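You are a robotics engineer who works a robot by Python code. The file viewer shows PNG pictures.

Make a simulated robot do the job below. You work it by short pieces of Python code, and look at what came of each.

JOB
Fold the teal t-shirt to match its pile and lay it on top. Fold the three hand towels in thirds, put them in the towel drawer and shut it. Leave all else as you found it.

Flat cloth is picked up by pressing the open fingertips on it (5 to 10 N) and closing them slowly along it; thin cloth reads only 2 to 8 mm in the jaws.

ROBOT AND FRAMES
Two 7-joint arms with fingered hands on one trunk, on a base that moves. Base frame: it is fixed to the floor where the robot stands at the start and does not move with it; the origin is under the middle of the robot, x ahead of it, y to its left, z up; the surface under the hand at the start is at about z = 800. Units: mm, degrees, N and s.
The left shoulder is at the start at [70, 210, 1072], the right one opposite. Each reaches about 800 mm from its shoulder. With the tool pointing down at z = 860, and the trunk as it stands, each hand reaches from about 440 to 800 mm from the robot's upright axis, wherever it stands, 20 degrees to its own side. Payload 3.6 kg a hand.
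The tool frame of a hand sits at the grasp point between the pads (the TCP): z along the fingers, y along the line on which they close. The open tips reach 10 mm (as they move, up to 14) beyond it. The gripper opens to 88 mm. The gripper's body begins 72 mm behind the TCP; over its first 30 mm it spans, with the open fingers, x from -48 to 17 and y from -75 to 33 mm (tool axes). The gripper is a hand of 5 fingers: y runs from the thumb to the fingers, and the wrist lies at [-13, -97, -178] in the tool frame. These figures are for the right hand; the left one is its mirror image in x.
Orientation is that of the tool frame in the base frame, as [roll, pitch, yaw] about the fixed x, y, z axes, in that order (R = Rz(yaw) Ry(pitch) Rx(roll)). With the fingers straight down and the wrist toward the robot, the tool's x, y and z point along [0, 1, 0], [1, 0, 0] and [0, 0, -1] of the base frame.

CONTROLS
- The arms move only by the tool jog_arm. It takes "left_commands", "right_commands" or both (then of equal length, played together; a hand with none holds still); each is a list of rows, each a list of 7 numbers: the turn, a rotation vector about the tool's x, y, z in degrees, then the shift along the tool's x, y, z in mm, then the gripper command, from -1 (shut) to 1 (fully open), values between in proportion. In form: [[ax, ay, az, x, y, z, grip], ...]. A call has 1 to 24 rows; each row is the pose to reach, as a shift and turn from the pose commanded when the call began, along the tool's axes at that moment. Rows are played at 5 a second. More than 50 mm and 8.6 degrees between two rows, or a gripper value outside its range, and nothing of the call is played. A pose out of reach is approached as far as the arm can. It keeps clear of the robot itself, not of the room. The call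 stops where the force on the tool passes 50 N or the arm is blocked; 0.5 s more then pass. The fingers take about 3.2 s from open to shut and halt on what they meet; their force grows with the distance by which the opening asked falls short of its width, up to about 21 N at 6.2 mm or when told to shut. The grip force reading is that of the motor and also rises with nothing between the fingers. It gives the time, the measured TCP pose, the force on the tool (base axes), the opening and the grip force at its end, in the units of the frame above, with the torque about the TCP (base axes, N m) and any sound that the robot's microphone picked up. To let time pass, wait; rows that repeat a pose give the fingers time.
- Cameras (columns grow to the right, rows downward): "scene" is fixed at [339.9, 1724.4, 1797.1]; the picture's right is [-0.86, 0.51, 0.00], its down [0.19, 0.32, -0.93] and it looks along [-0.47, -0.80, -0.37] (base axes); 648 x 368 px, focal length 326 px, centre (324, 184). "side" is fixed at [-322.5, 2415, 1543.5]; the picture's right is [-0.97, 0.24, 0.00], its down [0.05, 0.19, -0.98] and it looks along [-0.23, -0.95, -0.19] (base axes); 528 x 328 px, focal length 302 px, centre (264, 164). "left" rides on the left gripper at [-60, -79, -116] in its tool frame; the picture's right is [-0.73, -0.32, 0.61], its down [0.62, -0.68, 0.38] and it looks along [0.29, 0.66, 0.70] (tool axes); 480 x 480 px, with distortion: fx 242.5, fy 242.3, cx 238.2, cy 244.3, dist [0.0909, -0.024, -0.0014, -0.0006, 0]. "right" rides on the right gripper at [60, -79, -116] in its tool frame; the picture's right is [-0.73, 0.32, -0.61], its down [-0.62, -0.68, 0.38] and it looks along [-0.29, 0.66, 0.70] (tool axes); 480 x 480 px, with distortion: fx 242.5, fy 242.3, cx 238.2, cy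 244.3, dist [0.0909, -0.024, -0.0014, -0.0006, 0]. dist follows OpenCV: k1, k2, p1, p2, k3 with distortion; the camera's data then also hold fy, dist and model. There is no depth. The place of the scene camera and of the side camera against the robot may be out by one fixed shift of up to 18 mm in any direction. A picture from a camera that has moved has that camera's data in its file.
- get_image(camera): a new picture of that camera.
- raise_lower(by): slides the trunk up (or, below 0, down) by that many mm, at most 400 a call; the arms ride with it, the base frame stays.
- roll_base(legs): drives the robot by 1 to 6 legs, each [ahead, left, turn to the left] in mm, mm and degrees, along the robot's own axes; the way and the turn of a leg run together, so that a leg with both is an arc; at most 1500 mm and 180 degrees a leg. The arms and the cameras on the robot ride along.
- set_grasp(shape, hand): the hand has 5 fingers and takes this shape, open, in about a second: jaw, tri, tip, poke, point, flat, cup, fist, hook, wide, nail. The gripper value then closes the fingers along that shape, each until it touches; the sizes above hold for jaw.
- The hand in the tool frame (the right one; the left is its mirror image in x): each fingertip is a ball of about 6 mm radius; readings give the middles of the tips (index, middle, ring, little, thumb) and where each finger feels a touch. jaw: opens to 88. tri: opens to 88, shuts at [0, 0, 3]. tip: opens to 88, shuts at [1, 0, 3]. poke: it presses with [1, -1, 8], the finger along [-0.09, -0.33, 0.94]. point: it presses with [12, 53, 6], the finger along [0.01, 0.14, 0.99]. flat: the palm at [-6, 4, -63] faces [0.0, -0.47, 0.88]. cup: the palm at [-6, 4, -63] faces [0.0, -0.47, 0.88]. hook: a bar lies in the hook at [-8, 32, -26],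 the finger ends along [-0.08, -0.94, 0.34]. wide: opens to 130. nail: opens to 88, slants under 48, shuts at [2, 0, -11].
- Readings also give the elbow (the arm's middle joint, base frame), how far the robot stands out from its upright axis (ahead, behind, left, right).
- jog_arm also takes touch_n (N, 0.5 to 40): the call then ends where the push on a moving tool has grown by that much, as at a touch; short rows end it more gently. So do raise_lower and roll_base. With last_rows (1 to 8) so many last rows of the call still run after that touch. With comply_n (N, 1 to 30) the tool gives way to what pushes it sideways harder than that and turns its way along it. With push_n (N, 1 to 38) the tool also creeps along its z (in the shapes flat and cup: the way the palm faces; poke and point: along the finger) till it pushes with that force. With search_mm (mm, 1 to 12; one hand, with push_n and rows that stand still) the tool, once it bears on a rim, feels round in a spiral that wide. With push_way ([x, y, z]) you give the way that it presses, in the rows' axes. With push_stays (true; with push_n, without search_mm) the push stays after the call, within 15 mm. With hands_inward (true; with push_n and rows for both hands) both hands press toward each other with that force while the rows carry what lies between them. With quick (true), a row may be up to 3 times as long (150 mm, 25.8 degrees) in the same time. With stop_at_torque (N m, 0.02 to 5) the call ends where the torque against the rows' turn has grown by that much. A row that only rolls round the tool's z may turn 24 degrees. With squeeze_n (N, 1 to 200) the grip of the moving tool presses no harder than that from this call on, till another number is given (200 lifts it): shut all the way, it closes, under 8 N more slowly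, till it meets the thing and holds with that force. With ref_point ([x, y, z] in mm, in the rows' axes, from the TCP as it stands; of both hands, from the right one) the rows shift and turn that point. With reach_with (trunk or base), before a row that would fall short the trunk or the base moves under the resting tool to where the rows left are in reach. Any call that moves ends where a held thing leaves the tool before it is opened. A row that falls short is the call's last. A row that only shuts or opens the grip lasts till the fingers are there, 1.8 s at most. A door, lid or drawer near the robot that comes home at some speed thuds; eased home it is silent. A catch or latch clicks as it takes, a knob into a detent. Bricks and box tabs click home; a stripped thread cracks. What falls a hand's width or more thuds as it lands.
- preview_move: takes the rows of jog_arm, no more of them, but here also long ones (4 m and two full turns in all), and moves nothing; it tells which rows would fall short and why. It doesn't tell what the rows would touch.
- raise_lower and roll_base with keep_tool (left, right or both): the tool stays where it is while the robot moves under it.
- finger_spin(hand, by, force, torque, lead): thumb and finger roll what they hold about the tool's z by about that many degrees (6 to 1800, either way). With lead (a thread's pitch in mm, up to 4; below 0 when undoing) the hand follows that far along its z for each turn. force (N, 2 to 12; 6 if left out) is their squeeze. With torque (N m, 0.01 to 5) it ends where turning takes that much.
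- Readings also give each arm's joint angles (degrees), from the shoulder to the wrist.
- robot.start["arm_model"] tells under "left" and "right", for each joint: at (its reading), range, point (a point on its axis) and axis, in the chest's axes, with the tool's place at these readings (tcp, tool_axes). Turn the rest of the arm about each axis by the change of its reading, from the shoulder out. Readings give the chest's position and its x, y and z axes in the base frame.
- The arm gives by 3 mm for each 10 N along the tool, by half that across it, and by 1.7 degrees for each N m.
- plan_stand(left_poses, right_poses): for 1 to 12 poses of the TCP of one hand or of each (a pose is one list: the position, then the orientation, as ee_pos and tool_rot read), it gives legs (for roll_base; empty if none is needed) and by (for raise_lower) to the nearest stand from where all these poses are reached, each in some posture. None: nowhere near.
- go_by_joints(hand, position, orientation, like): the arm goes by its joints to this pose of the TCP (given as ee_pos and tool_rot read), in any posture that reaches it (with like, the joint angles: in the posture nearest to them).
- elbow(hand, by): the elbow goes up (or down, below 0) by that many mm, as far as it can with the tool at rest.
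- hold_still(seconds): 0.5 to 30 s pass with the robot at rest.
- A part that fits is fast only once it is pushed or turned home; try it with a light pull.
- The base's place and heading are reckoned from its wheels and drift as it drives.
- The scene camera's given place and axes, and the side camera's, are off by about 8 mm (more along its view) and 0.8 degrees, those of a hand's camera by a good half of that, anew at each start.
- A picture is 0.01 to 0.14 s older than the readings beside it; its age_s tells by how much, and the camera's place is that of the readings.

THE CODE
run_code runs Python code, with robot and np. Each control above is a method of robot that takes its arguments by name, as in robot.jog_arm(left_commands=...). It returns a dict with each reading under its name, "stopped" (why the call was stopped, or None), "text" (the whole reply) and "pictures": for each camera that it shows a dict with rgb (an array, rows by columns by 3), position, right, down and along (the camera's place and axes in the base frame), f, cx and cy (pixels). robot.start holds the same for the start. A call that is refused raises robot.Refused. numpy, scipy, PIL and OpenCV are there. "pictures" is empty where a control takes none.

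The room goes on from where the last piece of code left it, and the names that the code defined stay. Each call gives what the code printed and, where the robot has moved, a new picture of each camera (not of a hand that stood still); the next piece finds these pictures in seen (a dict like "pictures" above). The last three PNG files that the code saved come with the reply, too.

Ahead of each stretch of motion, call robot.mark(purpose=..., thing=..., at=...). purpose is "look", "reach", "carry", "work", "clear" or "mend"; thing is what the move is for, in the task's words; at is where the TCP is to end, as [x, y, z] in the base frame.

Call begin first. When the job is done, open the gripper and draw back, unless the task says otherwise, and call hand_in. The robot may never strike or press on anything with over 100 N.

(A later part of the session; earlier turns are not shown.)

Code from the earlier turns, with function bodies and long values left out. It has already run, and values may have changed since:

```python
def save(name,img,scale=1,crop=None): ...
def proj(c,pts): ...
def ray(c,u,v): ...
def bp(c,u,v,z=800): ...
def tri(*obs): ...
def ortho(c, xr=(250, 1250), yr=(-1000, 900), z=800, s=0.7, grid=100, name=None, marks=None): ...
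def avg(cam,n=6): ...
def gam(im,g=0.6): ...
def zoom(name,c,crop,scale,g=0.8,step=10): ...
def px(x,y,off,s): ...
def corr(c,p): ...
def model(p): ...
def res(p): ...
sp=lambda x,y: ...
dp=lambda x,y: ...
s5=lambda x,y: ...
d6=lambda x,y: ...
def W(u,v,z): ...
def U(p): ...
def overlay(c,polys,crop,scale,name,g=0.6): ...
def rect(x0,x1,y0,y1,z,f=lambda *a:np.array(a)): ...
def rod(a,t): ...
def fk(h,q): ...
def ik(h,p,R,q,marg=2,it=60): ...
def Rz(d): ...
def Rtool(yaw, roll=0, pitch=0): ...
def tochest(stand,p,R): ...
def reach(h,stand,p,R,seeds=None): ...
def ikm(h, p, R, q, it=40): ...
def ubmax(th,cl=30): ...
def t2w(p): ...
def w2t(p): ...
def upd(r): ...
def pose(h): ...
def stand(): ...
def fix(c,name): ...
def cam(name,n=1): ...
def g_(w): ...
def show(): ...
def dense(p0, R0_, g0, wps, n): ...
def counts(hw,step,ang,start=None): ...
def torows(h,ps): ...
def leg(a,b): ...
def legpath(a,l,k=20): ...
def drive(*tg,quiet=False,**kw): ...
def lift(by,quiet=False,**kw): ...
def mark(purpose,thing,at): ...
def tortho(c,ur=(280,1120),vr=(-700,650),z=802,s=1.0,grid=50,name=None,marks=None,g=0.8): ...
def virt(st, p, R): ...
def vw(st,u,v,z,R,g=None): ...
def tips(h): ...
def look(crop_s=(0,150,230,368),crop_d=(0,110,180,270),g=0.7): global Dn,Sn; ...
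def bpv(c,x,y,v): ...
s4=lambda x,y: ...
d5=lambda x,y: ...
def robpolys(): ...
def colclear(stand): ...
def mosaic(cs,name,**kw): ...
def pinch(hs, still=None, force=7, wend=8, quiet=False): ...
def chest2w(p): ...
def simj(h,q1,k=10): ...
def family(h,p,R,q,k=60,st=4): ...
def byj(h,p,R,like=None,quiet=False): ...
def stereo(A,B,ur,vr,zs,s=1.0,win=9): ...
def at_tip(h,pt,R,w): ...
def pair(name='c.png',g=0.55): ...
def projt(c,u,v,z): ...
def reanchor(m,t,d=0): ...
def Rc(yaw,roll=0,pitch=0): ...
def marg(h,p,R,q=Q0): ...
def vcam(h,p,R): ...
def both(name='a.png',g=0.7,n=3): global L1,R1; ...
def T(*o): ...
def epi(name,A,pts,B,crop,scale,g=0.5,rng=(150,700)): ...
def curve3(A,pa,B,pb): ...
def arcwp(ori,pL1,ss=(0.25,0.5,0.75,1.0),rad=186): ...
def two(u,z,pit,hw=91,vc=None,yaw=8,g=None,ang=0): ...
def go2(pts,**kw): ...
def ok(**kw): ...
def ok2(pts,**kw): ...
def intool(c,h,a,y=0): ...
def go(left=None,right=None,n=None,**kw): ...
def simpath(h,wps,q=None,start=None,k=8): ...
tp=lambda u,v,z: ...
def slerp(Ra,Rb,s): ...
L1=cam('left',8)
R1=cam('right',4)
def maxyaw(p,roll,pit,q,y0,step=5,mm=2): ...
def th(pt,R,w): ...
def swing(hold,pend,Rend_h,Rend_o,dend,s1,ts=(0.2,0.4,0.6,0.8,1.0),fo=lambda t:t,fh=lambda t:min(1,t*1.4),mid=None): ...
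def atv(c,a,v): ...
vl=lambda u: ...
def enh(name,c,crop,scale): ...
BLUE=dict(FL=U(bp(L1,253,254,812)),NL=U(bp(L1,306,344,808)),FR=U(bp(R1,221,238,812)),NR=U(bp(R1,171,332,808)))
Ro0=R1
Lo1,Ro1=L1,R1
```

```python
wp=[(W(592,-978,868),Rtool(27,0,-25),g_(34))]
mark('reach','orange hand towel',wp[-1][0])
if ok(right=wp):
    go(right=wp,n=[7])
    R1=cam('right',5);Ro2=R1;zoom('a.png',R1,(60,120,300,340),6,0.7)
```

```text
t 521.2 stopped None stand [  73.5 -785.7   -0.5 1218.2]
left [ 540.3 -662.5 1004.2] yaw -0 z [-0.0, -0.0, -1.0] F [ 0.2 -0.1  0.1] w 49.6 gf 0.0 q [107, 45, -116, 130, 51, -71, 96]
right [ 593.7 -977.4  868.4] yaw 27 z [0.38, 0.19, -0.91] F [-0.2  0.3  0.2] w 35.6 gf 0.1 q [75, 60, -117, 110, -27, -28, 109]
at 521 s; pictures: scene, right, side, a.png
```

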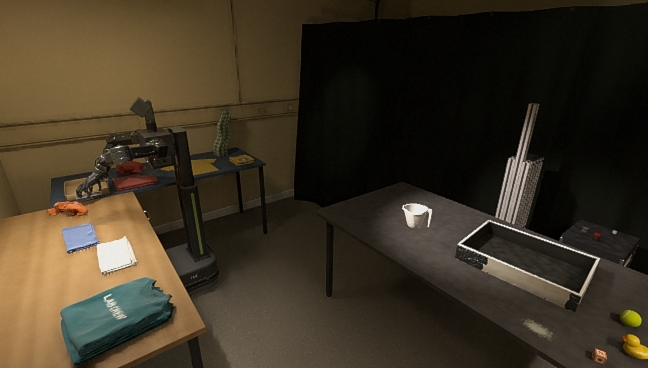

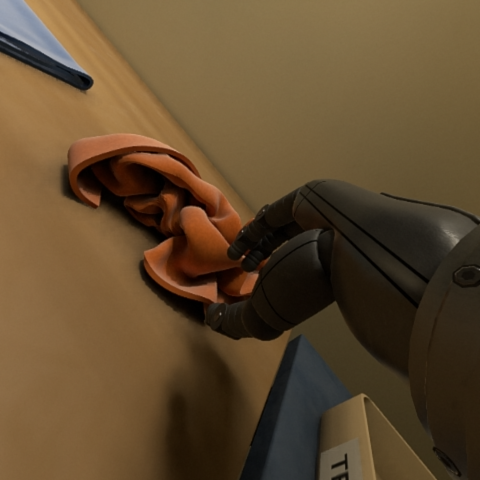

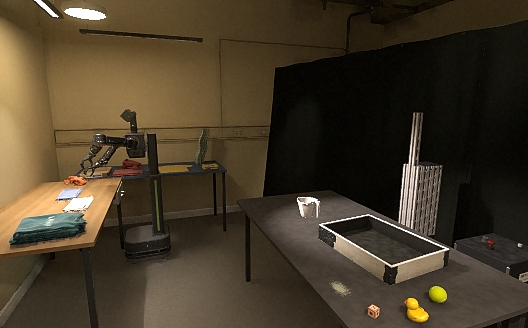

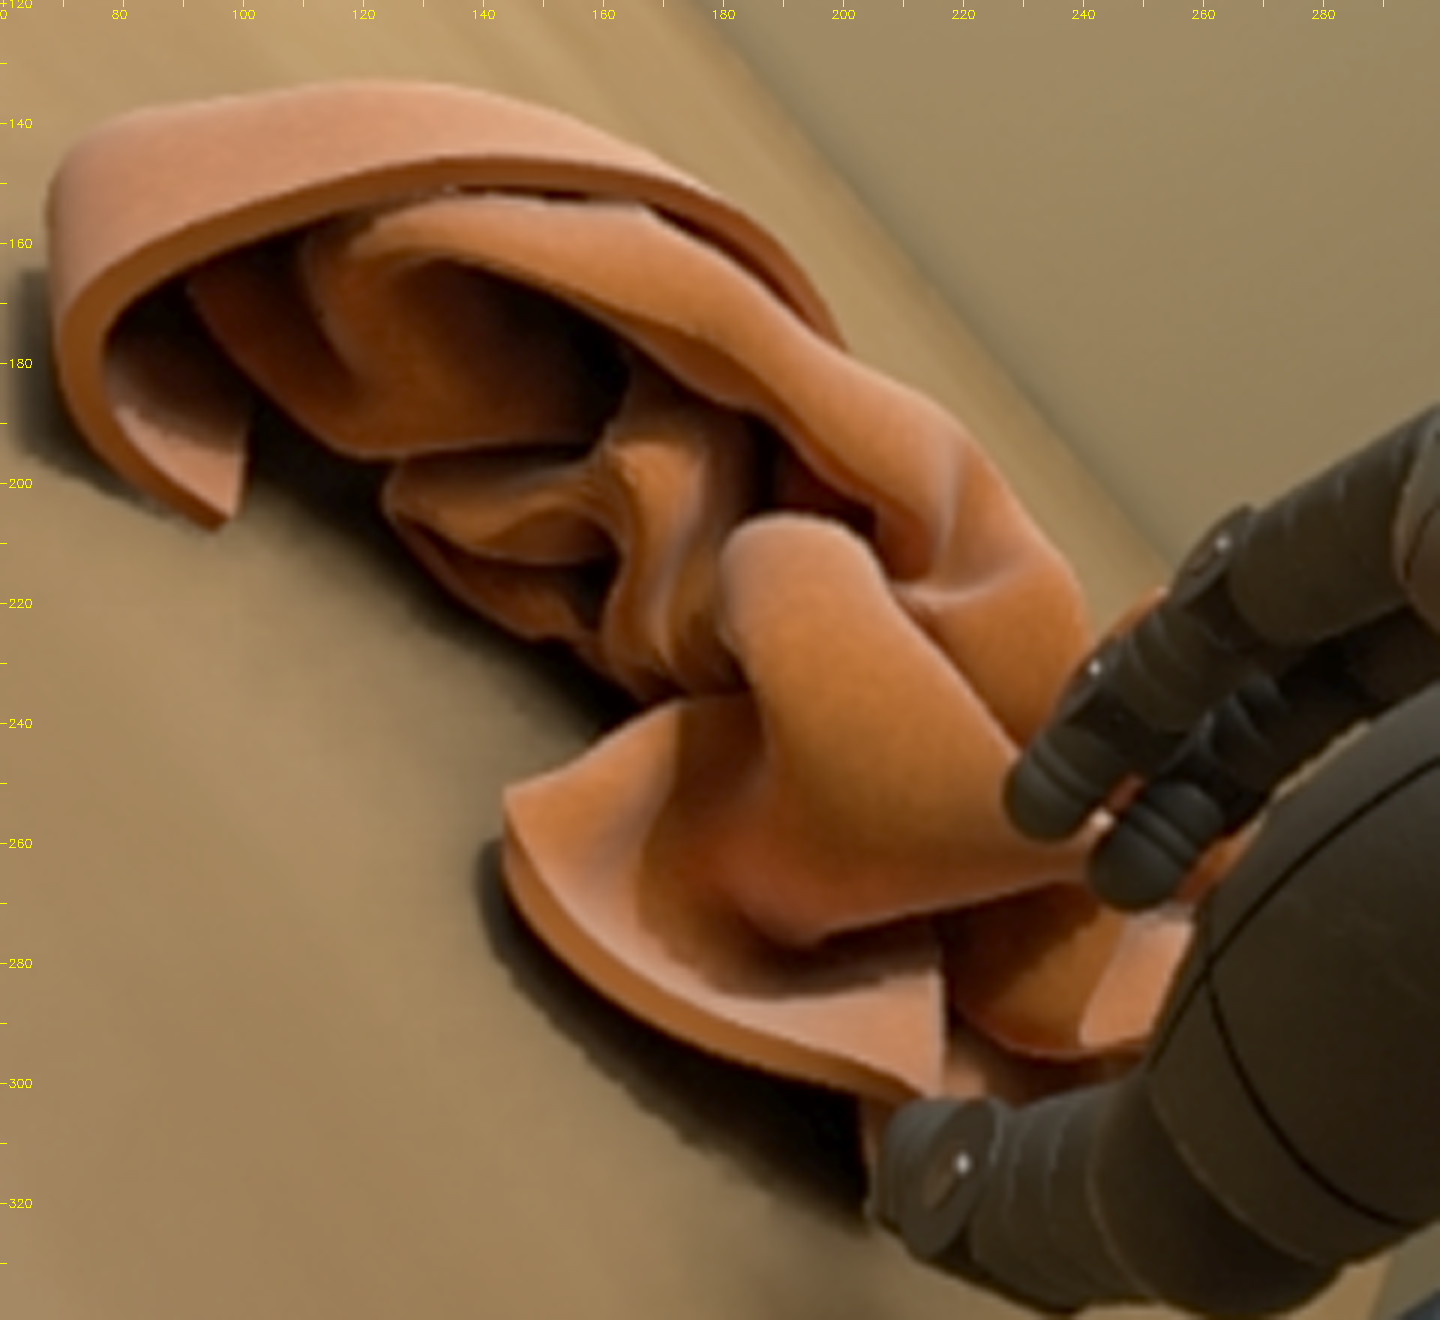

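```python
print('C1',T((Ro2,98,207),(Ro1,131,258)))
print('C2',T((Ro2,217,305),(Ro1,217,297.5)))
E2=[(217,306),(205,300),(190,296),(175,290),(160,281),(150,271),(144,258)]
print('e2a');curve3(Ro1,[(212,297.6),(205,298),(198,297.7),(192,297),(180,294),(172,286.5)],Ro2,E2)
print('e2b');curve3(Ro1,[(216.5,292),(216,287),(215,281)],Ro2,[(217,305),(217,290),(216,278),(215,270)])
print('overhang low',[T((Ro2,*a),(Ro1,*b)) for a,b in[((193,277),(196,278)),((195,205),(193,236))]])
print('shadow of overhang',[[U(bp(Ro1,*a,z)).round().tolist() for z in(808,815)] for a in[(190,283),(200,286),(212,279)]])
curve3(Ro1,[(190,283),(200,286),(207,283),(212,279)],Ro2,[(168,276),(175,283),(186,286),(200,285),(214,281)])
print('overhang silhouette');curve3(Ro1,[(192,275),(200,278.5),(208,277),(214,273)],Ro2,[(180,268),(186,274),(194,277),(210,273),(235,267)])
print('flat piece corner',U(bp(Ro2,204,320,802)).round(),U(bp(Ro2,203,303,802)).round())
```

```text
C1 (array([ 615.8, -855.7,  804. ]), array([0.5, 0.5]))
C2 (array([ 630.6, -982.2,  826.5]), array([0.6, 0.6]))
e2a
(212, 297.6) [207. 301.] [ 626. -975.  825.] 0.0
(205, 298) [195. 297.] [ 621. -967.  822.] 0.1
(198, 297.7) [183. 293.] [ 617. -959.  818.] 0.0
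(192, 297) [173. 289.] [ 614. -951.  815.] 0.1
(180, 294) [154. 275.] [ 608. -934.  814.] 0.0
(172, 286.5) [145. 259.] [ 610. -919.  814.] 0.0
e2b
(216.5, 292) [217. 292.] [ 633. -974.  833.] 0.0
(216, 287) [217. 288.] [ 641. -971.  830.] 0.0
(215, 281) [216. 282.] [ 649. -966.  829.] 0.0
overhang low [(array([ 646.7, -946.6,  811.8]), array([3.3, 3.3])), (array([ 668.1, -896.6,  853.2]), array([1.6, 1.6]))]
shadow of overhang [[[634.0, -941.0, 808.0], [630.0, -939.0, 815.0]], [[640.0, -956.0, 808.0], [635.0, -954.0, 815.0]], [[662.0, -969.0, 808.0], [658.0, -966.0, 815.0]]]
(190, 283) [174. 282.] [ 637. -942.  802.] 0.0
(200, 286) [190. 286.] [ 637. -955.  813.] 0.0
(207, 283) [202. 284.] [ 644. -960.  819.] 0.0
(212, 279) [211. 282.] [ 653. -963.  823.] 0.0
overhang silhouette
(192, 275) [181. 269.] [ 645. -936.  811.] 0.0
(200, 278.5) [192. 276.] [ 646. -949.  815.] 0.0
(208, 277) [206. 274.] [ 649. -955.  825.] 0.0
(214, 273) [216. 271.] [ 658. -959.  831.] 0.1
flat piece corner [ 639. -985.  802.] [ 653. -973.  802.]
at 521 s; pictures: none, as the robot has not moved
```

```python
Rg=Rtool(45,0,-35);d45=W(np.cos(np.pi/4),np.sin(np.pi/4),0)
def wpf(s,w,zt,R=Rg):
    f=R@np.array([0,w/2+6,3.]);t=R@np.array([0,-w/2-6,2.])
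    p=W(638,-953,0)+d45*s-f;p[2]=zt-t[2];return (p,R,g_(w))
wp=[wpf(-24,44,826),wpf(-10,44,809.5),wpf(0,27,808.5)]
print([U(w[0]).round().tolist() for w in wp])
mark('reach','orange hand towel',wp[-1][0])
if ok(right=wp):
    go(right=wp,n=[4,3,4],touch_n=5)
    R1=cam('right',4);zoom('a.png',R1,(100,160,340,380),6,0.6)
    print([U(t).round().tolist() for t in tips('right')])
```

```text
[[604.0, -987.0, 844.0], [613.0, -978.0, 827.0], [625.0, -966.0, 821.0]]
right hand would fall short: row 3, 4, 5 (row 3: joint 7 at its end (1 is at the shoulder); short by 8.0 mm and 6.0 degrees; another posture of the arm reaches the last pose; with reach_with the robot looks for a place from which the rows are in reach)
at 521 s; pictures: scene, side
```

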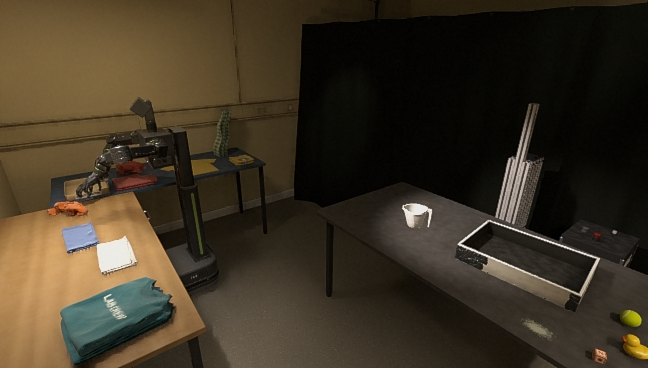

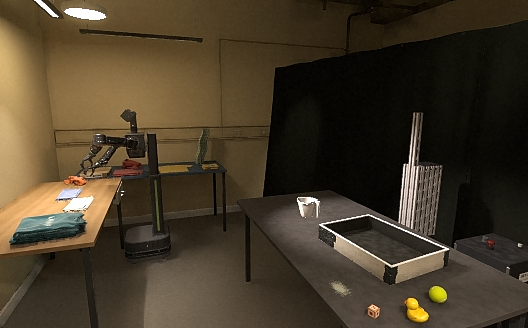

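```python
def wpf(s,w,zt,R,F=(637.5,-952.5)):
    f=R@np.array([0,w/2+6,3.]);t=R@np.array([0,-w/2-6,2.]);d=R[:,1].copy();d[2]=0;d/=np.linalg.norm(d)
    p=W(*F,0)+d*s-f;p[2]=zt-t[2];return (p,R,g_(w))
for yw,pt in[(38,-35),(34,-35),(30,-35),(40,-28)]:
    Rg=Rtool(yw,0,pt);wp=[wpf(-24,44,826,Rg),wpf(-10,44,809.5,Rg),wpf(0,27,808.5,Rg)]
    print(yw,pt);simpath('right',wp);print(ok(right=wp+[wpf(-1,2,812,Rg)]))
```

```text
38 -35
0 [ 51.  60. -93.  96. -97. -16. 163.] err 0 m 9
1 [  51.   56.  -94.   91. -100.  -17.  166.] err 0 m 6
2 [  51.   53.  -94.   87. -100.  -17.  167.] err 0 m 5
True
34 -35
0 [ 53.  60. -97.  98. -77. -20. 145.] err 0 m 27
1 [ 52.  56. -97.  93. -80. -21. 149.] err 0 m 23
2 [ 52.  53. -96.  90. -81. -20. 150.] err 0 m 22
True
30 -35
0 [  56.   59. -102.  101.  -64.  -26.  135.] err 0 m 37
1 [  55.   56. -102.   96.  -67.  -26.  138.] err 0 m 34
2 [  55.   52. -101.   92.  -67.  -26.  139.] err 0 m 33
True
40 -28
0 [ 38.  59. -71.  96. -74.   2. 134.] err 0 m 38
1 [ 34.  54. -65.  91. -73.   5. 130.] err 0 m 42
2 [ 36.  51. -67.  88. -74.   5. 130.] err 0 m 42
True
at 521 s; pictures: scene, side
```

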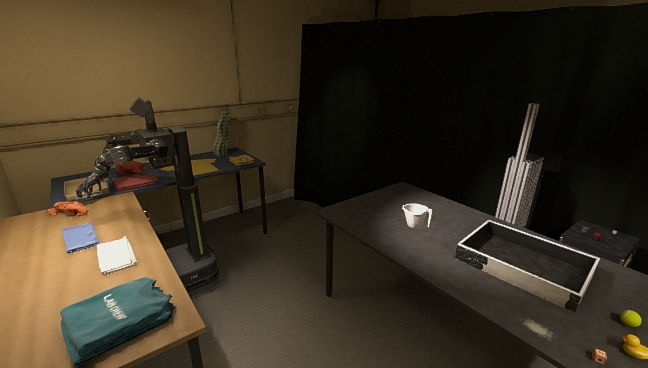

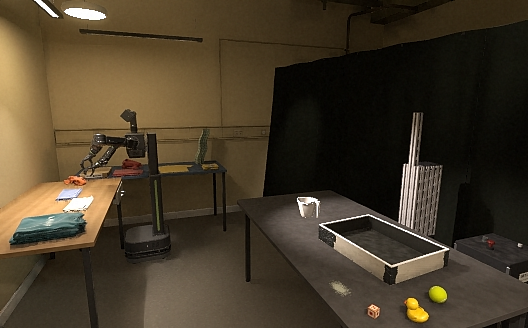

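```python
Rg=Rtool(33,0,-35);F=(639,-954.5)
wp=[wpf(-24,44,826,Rg,F),wpf(-10,44,810,Rg,F),wpf(0,27,809,Rg,F)]
mark('reach','orange hand towel',wp[-1][0])
go(right=wp,n=[4,3,4])
R1=cam('right',4);zoom('a.png',R1,(100,160,340,380),6,0.6)
print([U(t).round().tolist() for t in tips('right')])
```

```text
t 524.0 stopped None stand [  73.5 -785.7   -0.5 1218.2]
left [ 540.2 -662.6 1004.2] yaw -0 z [-0.0, -0.0, -1.0] F [ 0.4 -0.  -0.1] w 49.6 gf 0.0 q [107, 45, -116, 130, 51, -71, 96]
right [ 623.6 -964.3  821.6] yaw 33 z [0.48, 0.31, -0.82] F [-0.1  0.2  0.6] w 24.5 gf 0.0 q [52, 54, -97, 92, -75, -21, 144]
[[635.0, -951.0, 829.0], [643.0, -961.0, 830.0], [648.0, -975.0, 832.0], [651.0, -989.0, 840.0], [615.0, -970.0, 812.0]]
at 524 s; pictures: scene, right, side, a.png
```

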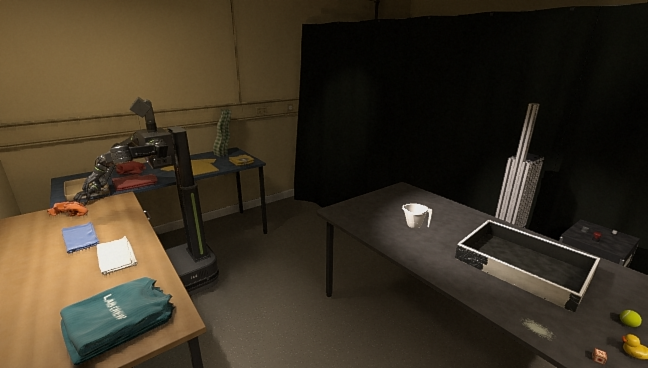

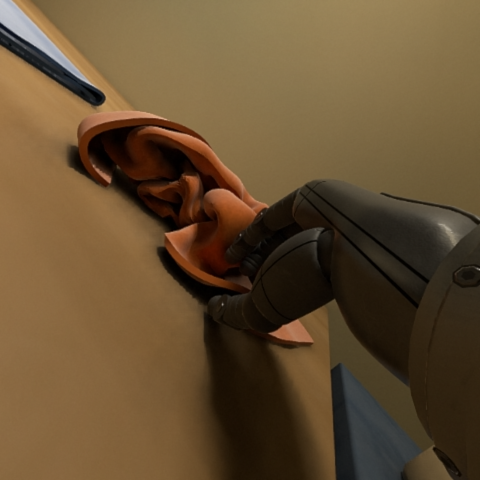

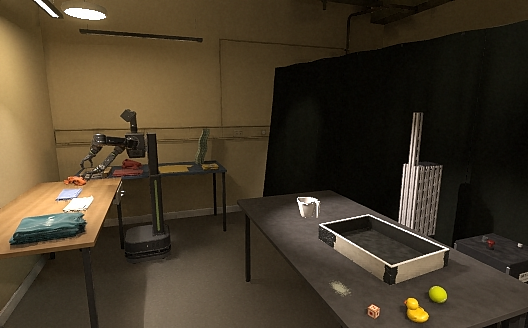

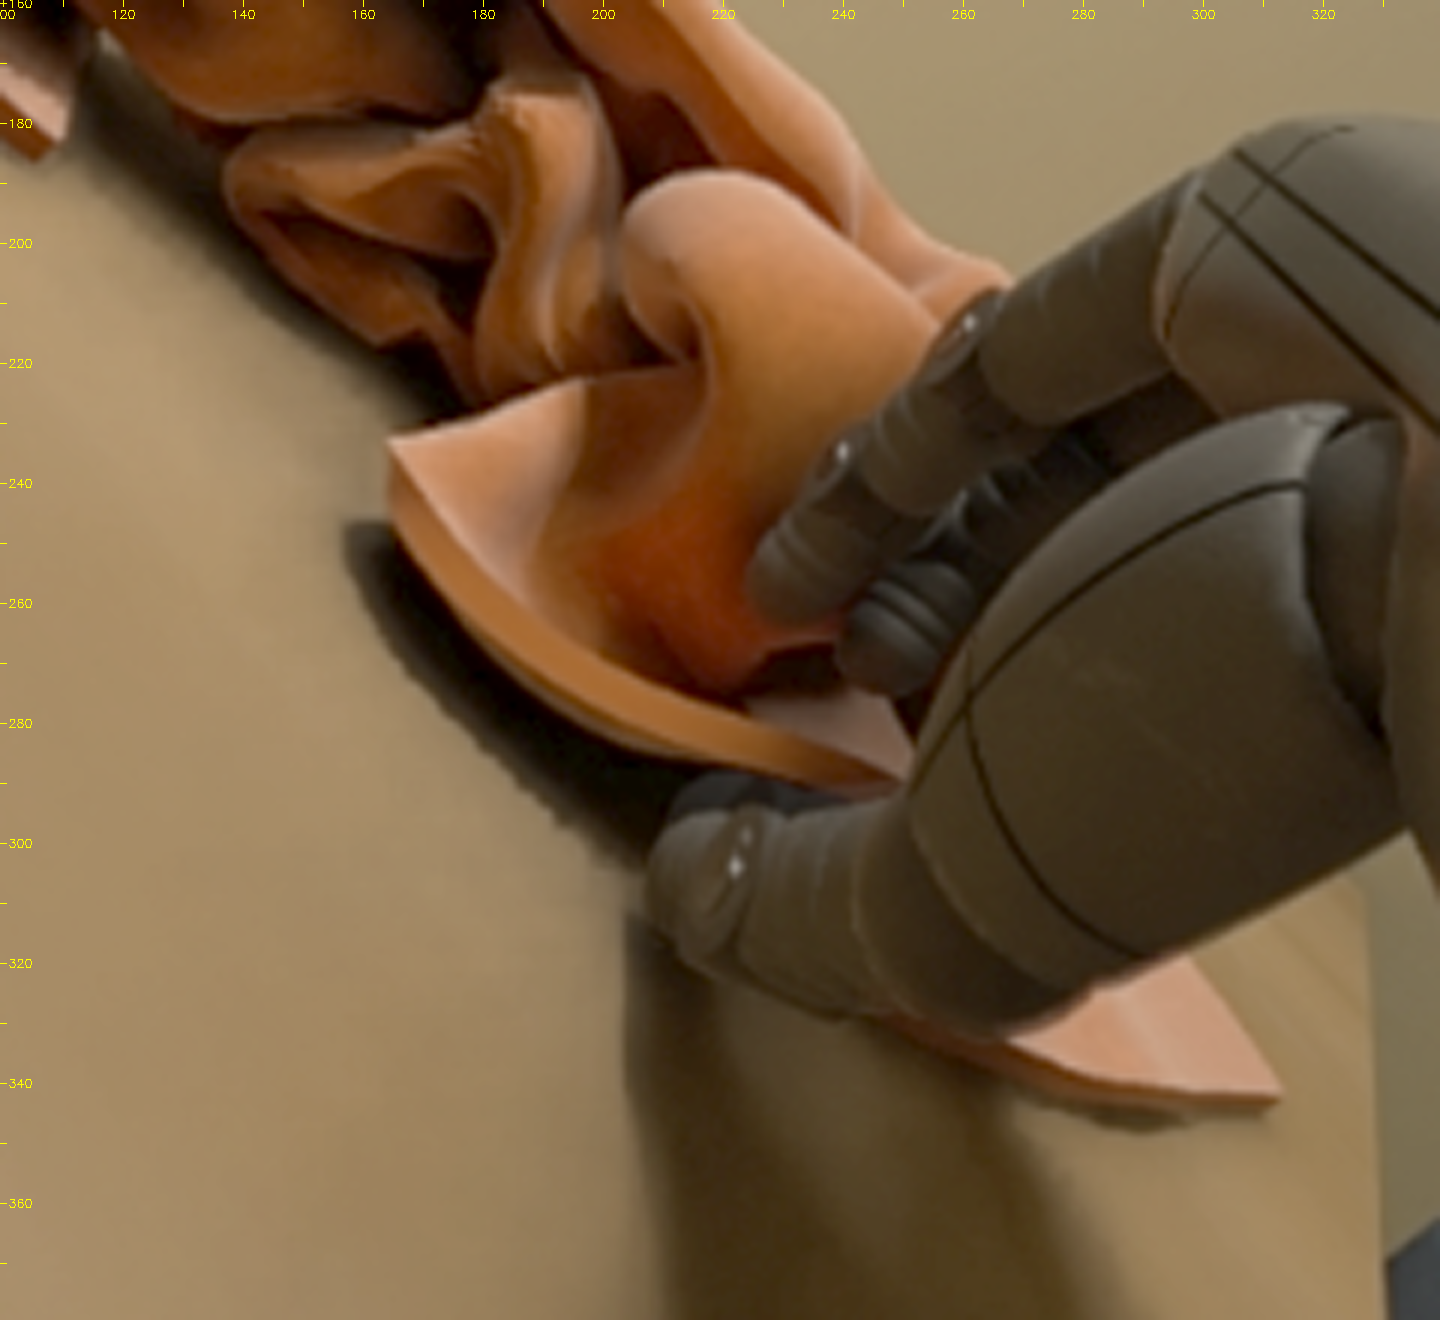

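```python
wp=[(W(631,-959.5,818.5),Rg,g_(16)),(W(634.5,-957.3,818.5),Rg,g_(10)),(W(635,-957,819),Rg,-1),(None,None,-1)]
mark('reach','orange hand towel',wp[-2][0])
go(right=wp,n=[2,2,1,3])
R1=cam('right',4);zoom('a.png',R1,(100,160,340,380),6,0.6)
print([U(t).round().tolist() for t in tips('right')])
```

```text
t 526.6 stopped None stand [  73.5 -785.7   -0.5 1218.2]
left [ 540.3 -662.5 1004.2] yaw -0 z [-0.0, -0.0, -1.0] F [ 0.1 -0.1  0. ] w 49.6 gf 0.1 q [107, 45, -116, 130, 51, -71, 96]
right [ 635.2 -956.4  818.6] yaw 33 z [0.48, 0.32, -0.82] F [-0.4  0.3  0.5] w 6.2 gf 21.2 q [52, 51, -96, 89, -77, -21, 146]
[[641.0, -946.0, 823.0], [649.0, -960.0, 822.0], [653.0, -974.0, 823.0], [655.0, -987.0, 830.0], [634.0, -956.0, 820.0]]
at 527 s; pictures: scene, right, side, a.png
```

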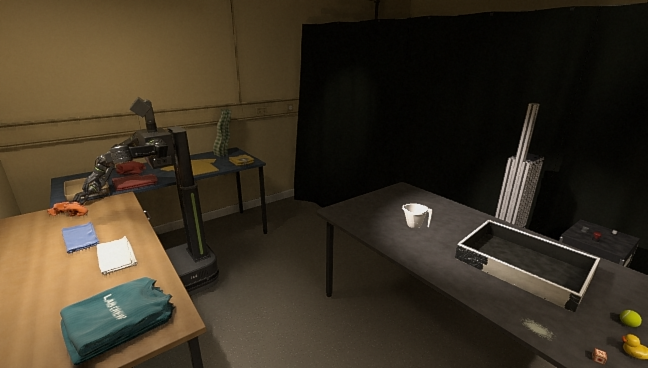

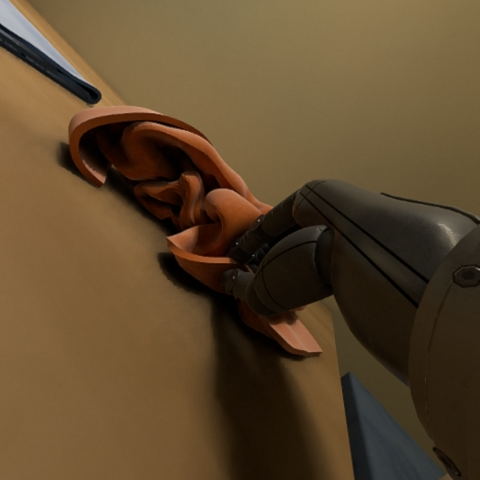

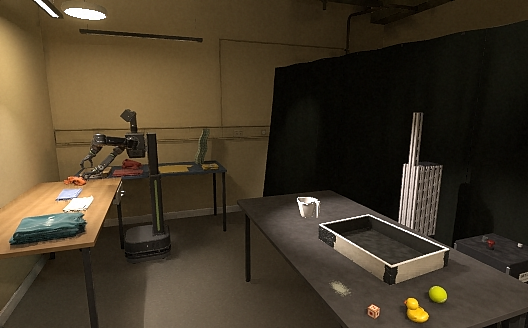

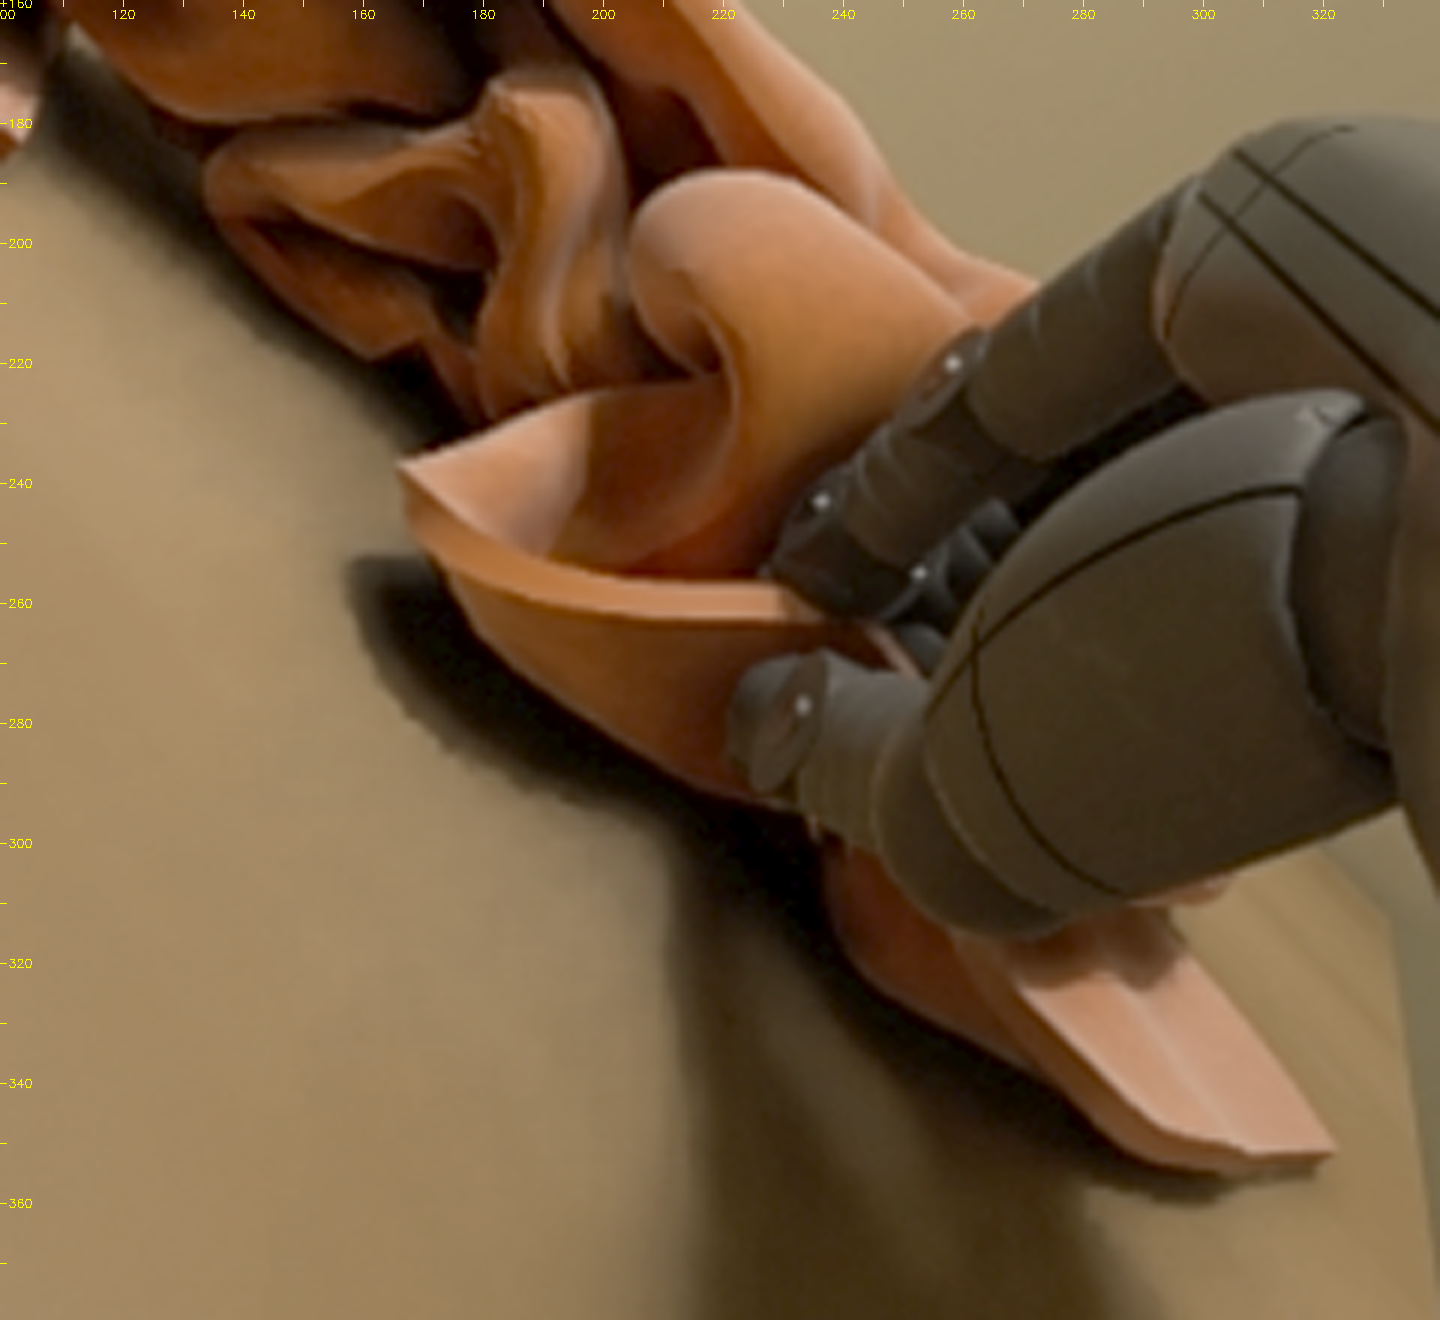

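```python
wp=[(W(633,-956,850),Rtool(30,0,-30),None),(W(640,-935,930),Rtool(18,0,-20),None)]
mark('work','orange hand towel',wp[-1][0])
go(right=wp,n=[3,4])
both('c.png',0.6,2);zoom('a.png',R1,(100,200,360,420),5,0.6)
```

```text
t 528.7 stopped None stand [  73.5 -785.7   -0.5 1215.4]
left [ 540.1 -662.3 1004. ] yaw -0 z [-0.0, -0.0, -1.0] F [-0.1 -0.3  0.1] w 49.6 gf 0.1 q [108, 45, -116, 130, 52, -71, 95]
right [ 640.1 -935.   930.4] yaw 18 z [0.32, 0.11, -0.94] F [ 0.1 -0.  -0.3] w 6.0 gf 21.3 q [94, 48, -124, 112, 7, -40, 98]
at 529 s; pictures: scene, right, side, c.png, a.png
```

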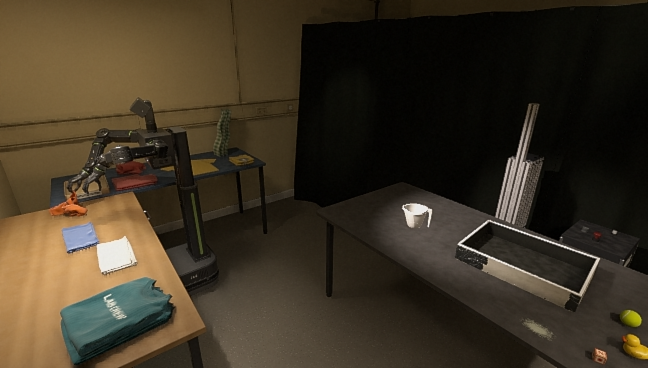

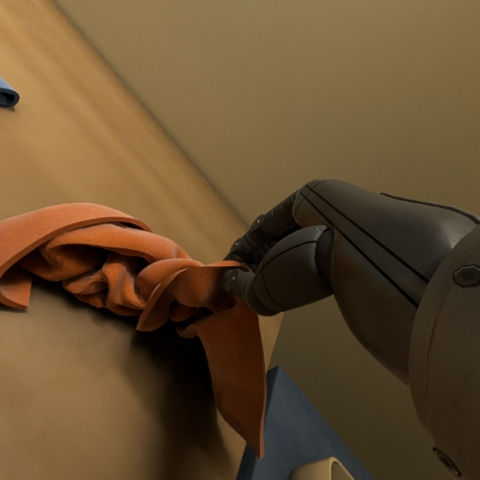

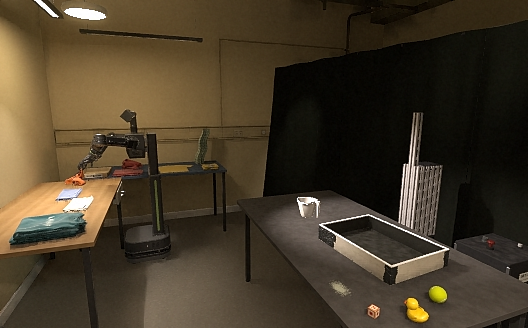

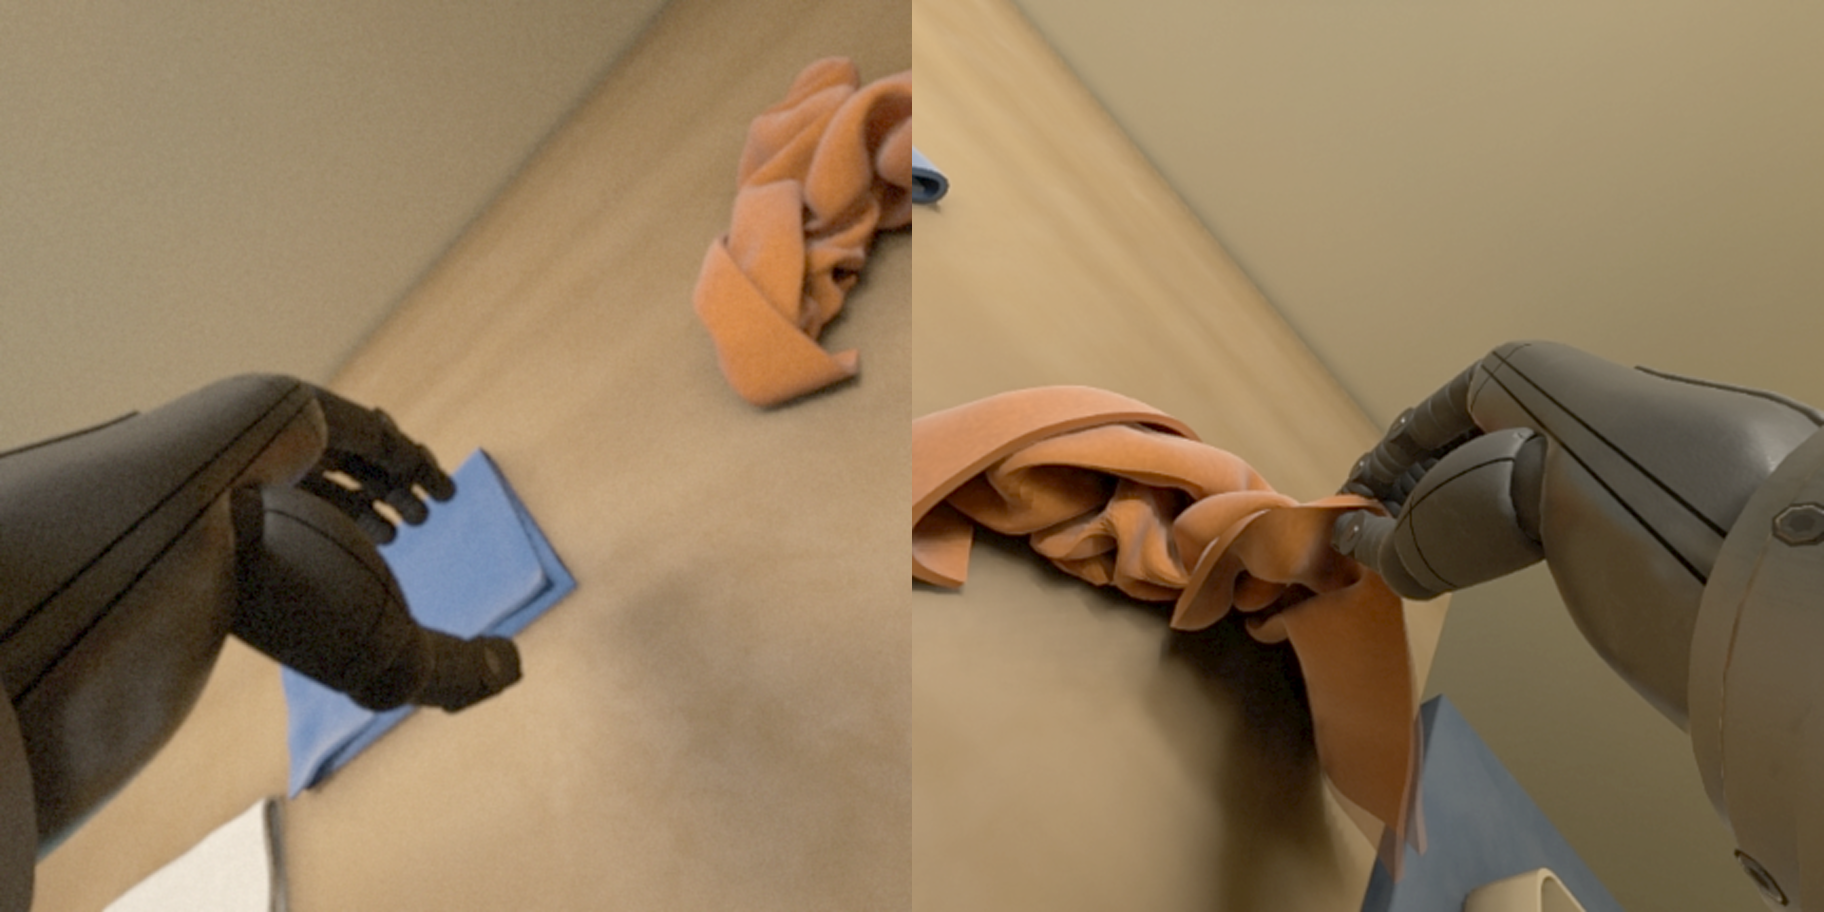

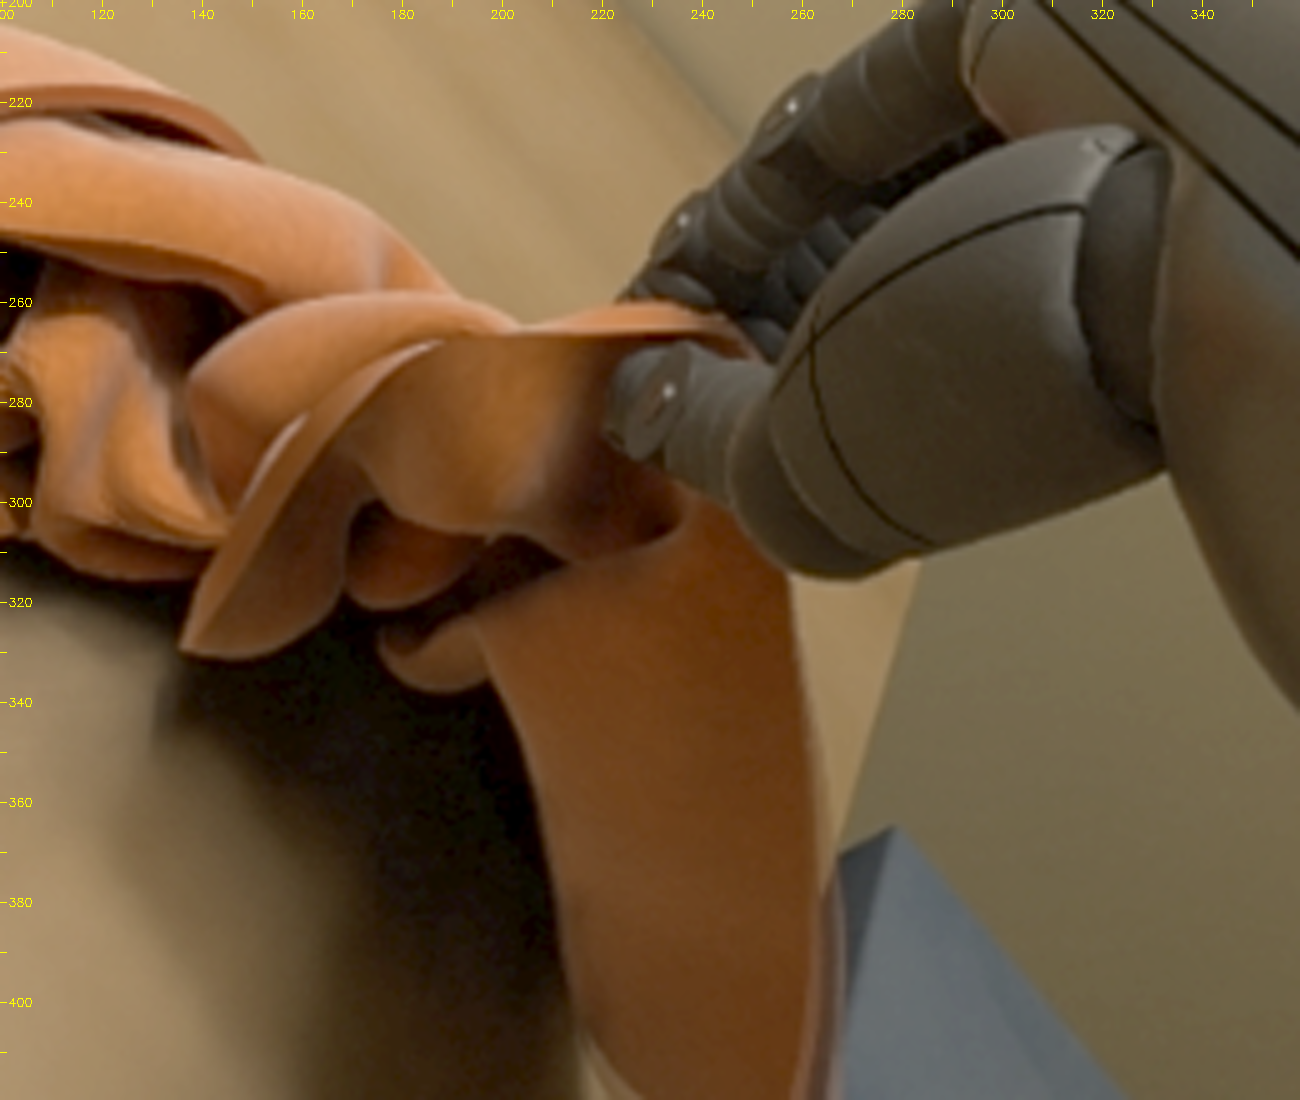

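```python
wp=[(W(665,-900,1050),Rtool(8,0,-14),None),(W(690,-850,1245),Rtool(0,0,-10),None)]
mark('work','orange hand towel',wp[-1][0])
if ok(right=wp):
    go(right=wp,n=[5,9])
    both('c.png',0.6,1);look(crop_s=(10,120,150,260),crop_d=(30,115,150,215))
```

```text
t 533.9 stopped None stand [  73.5 -785.7   -0.5 1219.5]
left [ 540.4 -661.7 1004.2] yaw -0 z [-0.0, -0.0, -1.0] F [-0.  -0.2  0. ] w 49.6 gf 0.0 q [107, 45, -117, 130, 51, -71, 96]
right [ 688.9 -850.2 1244.4] yaw -0 z [0.18, -0.0, -0.98] F [ 0.1 -0.3 -1. ] w 5.9 gf 20.9 q [129, 23, -111, 88, 82, -65, 68]
at 536 s; pictures: scene, right, side, c.png, a.png, b.png
```

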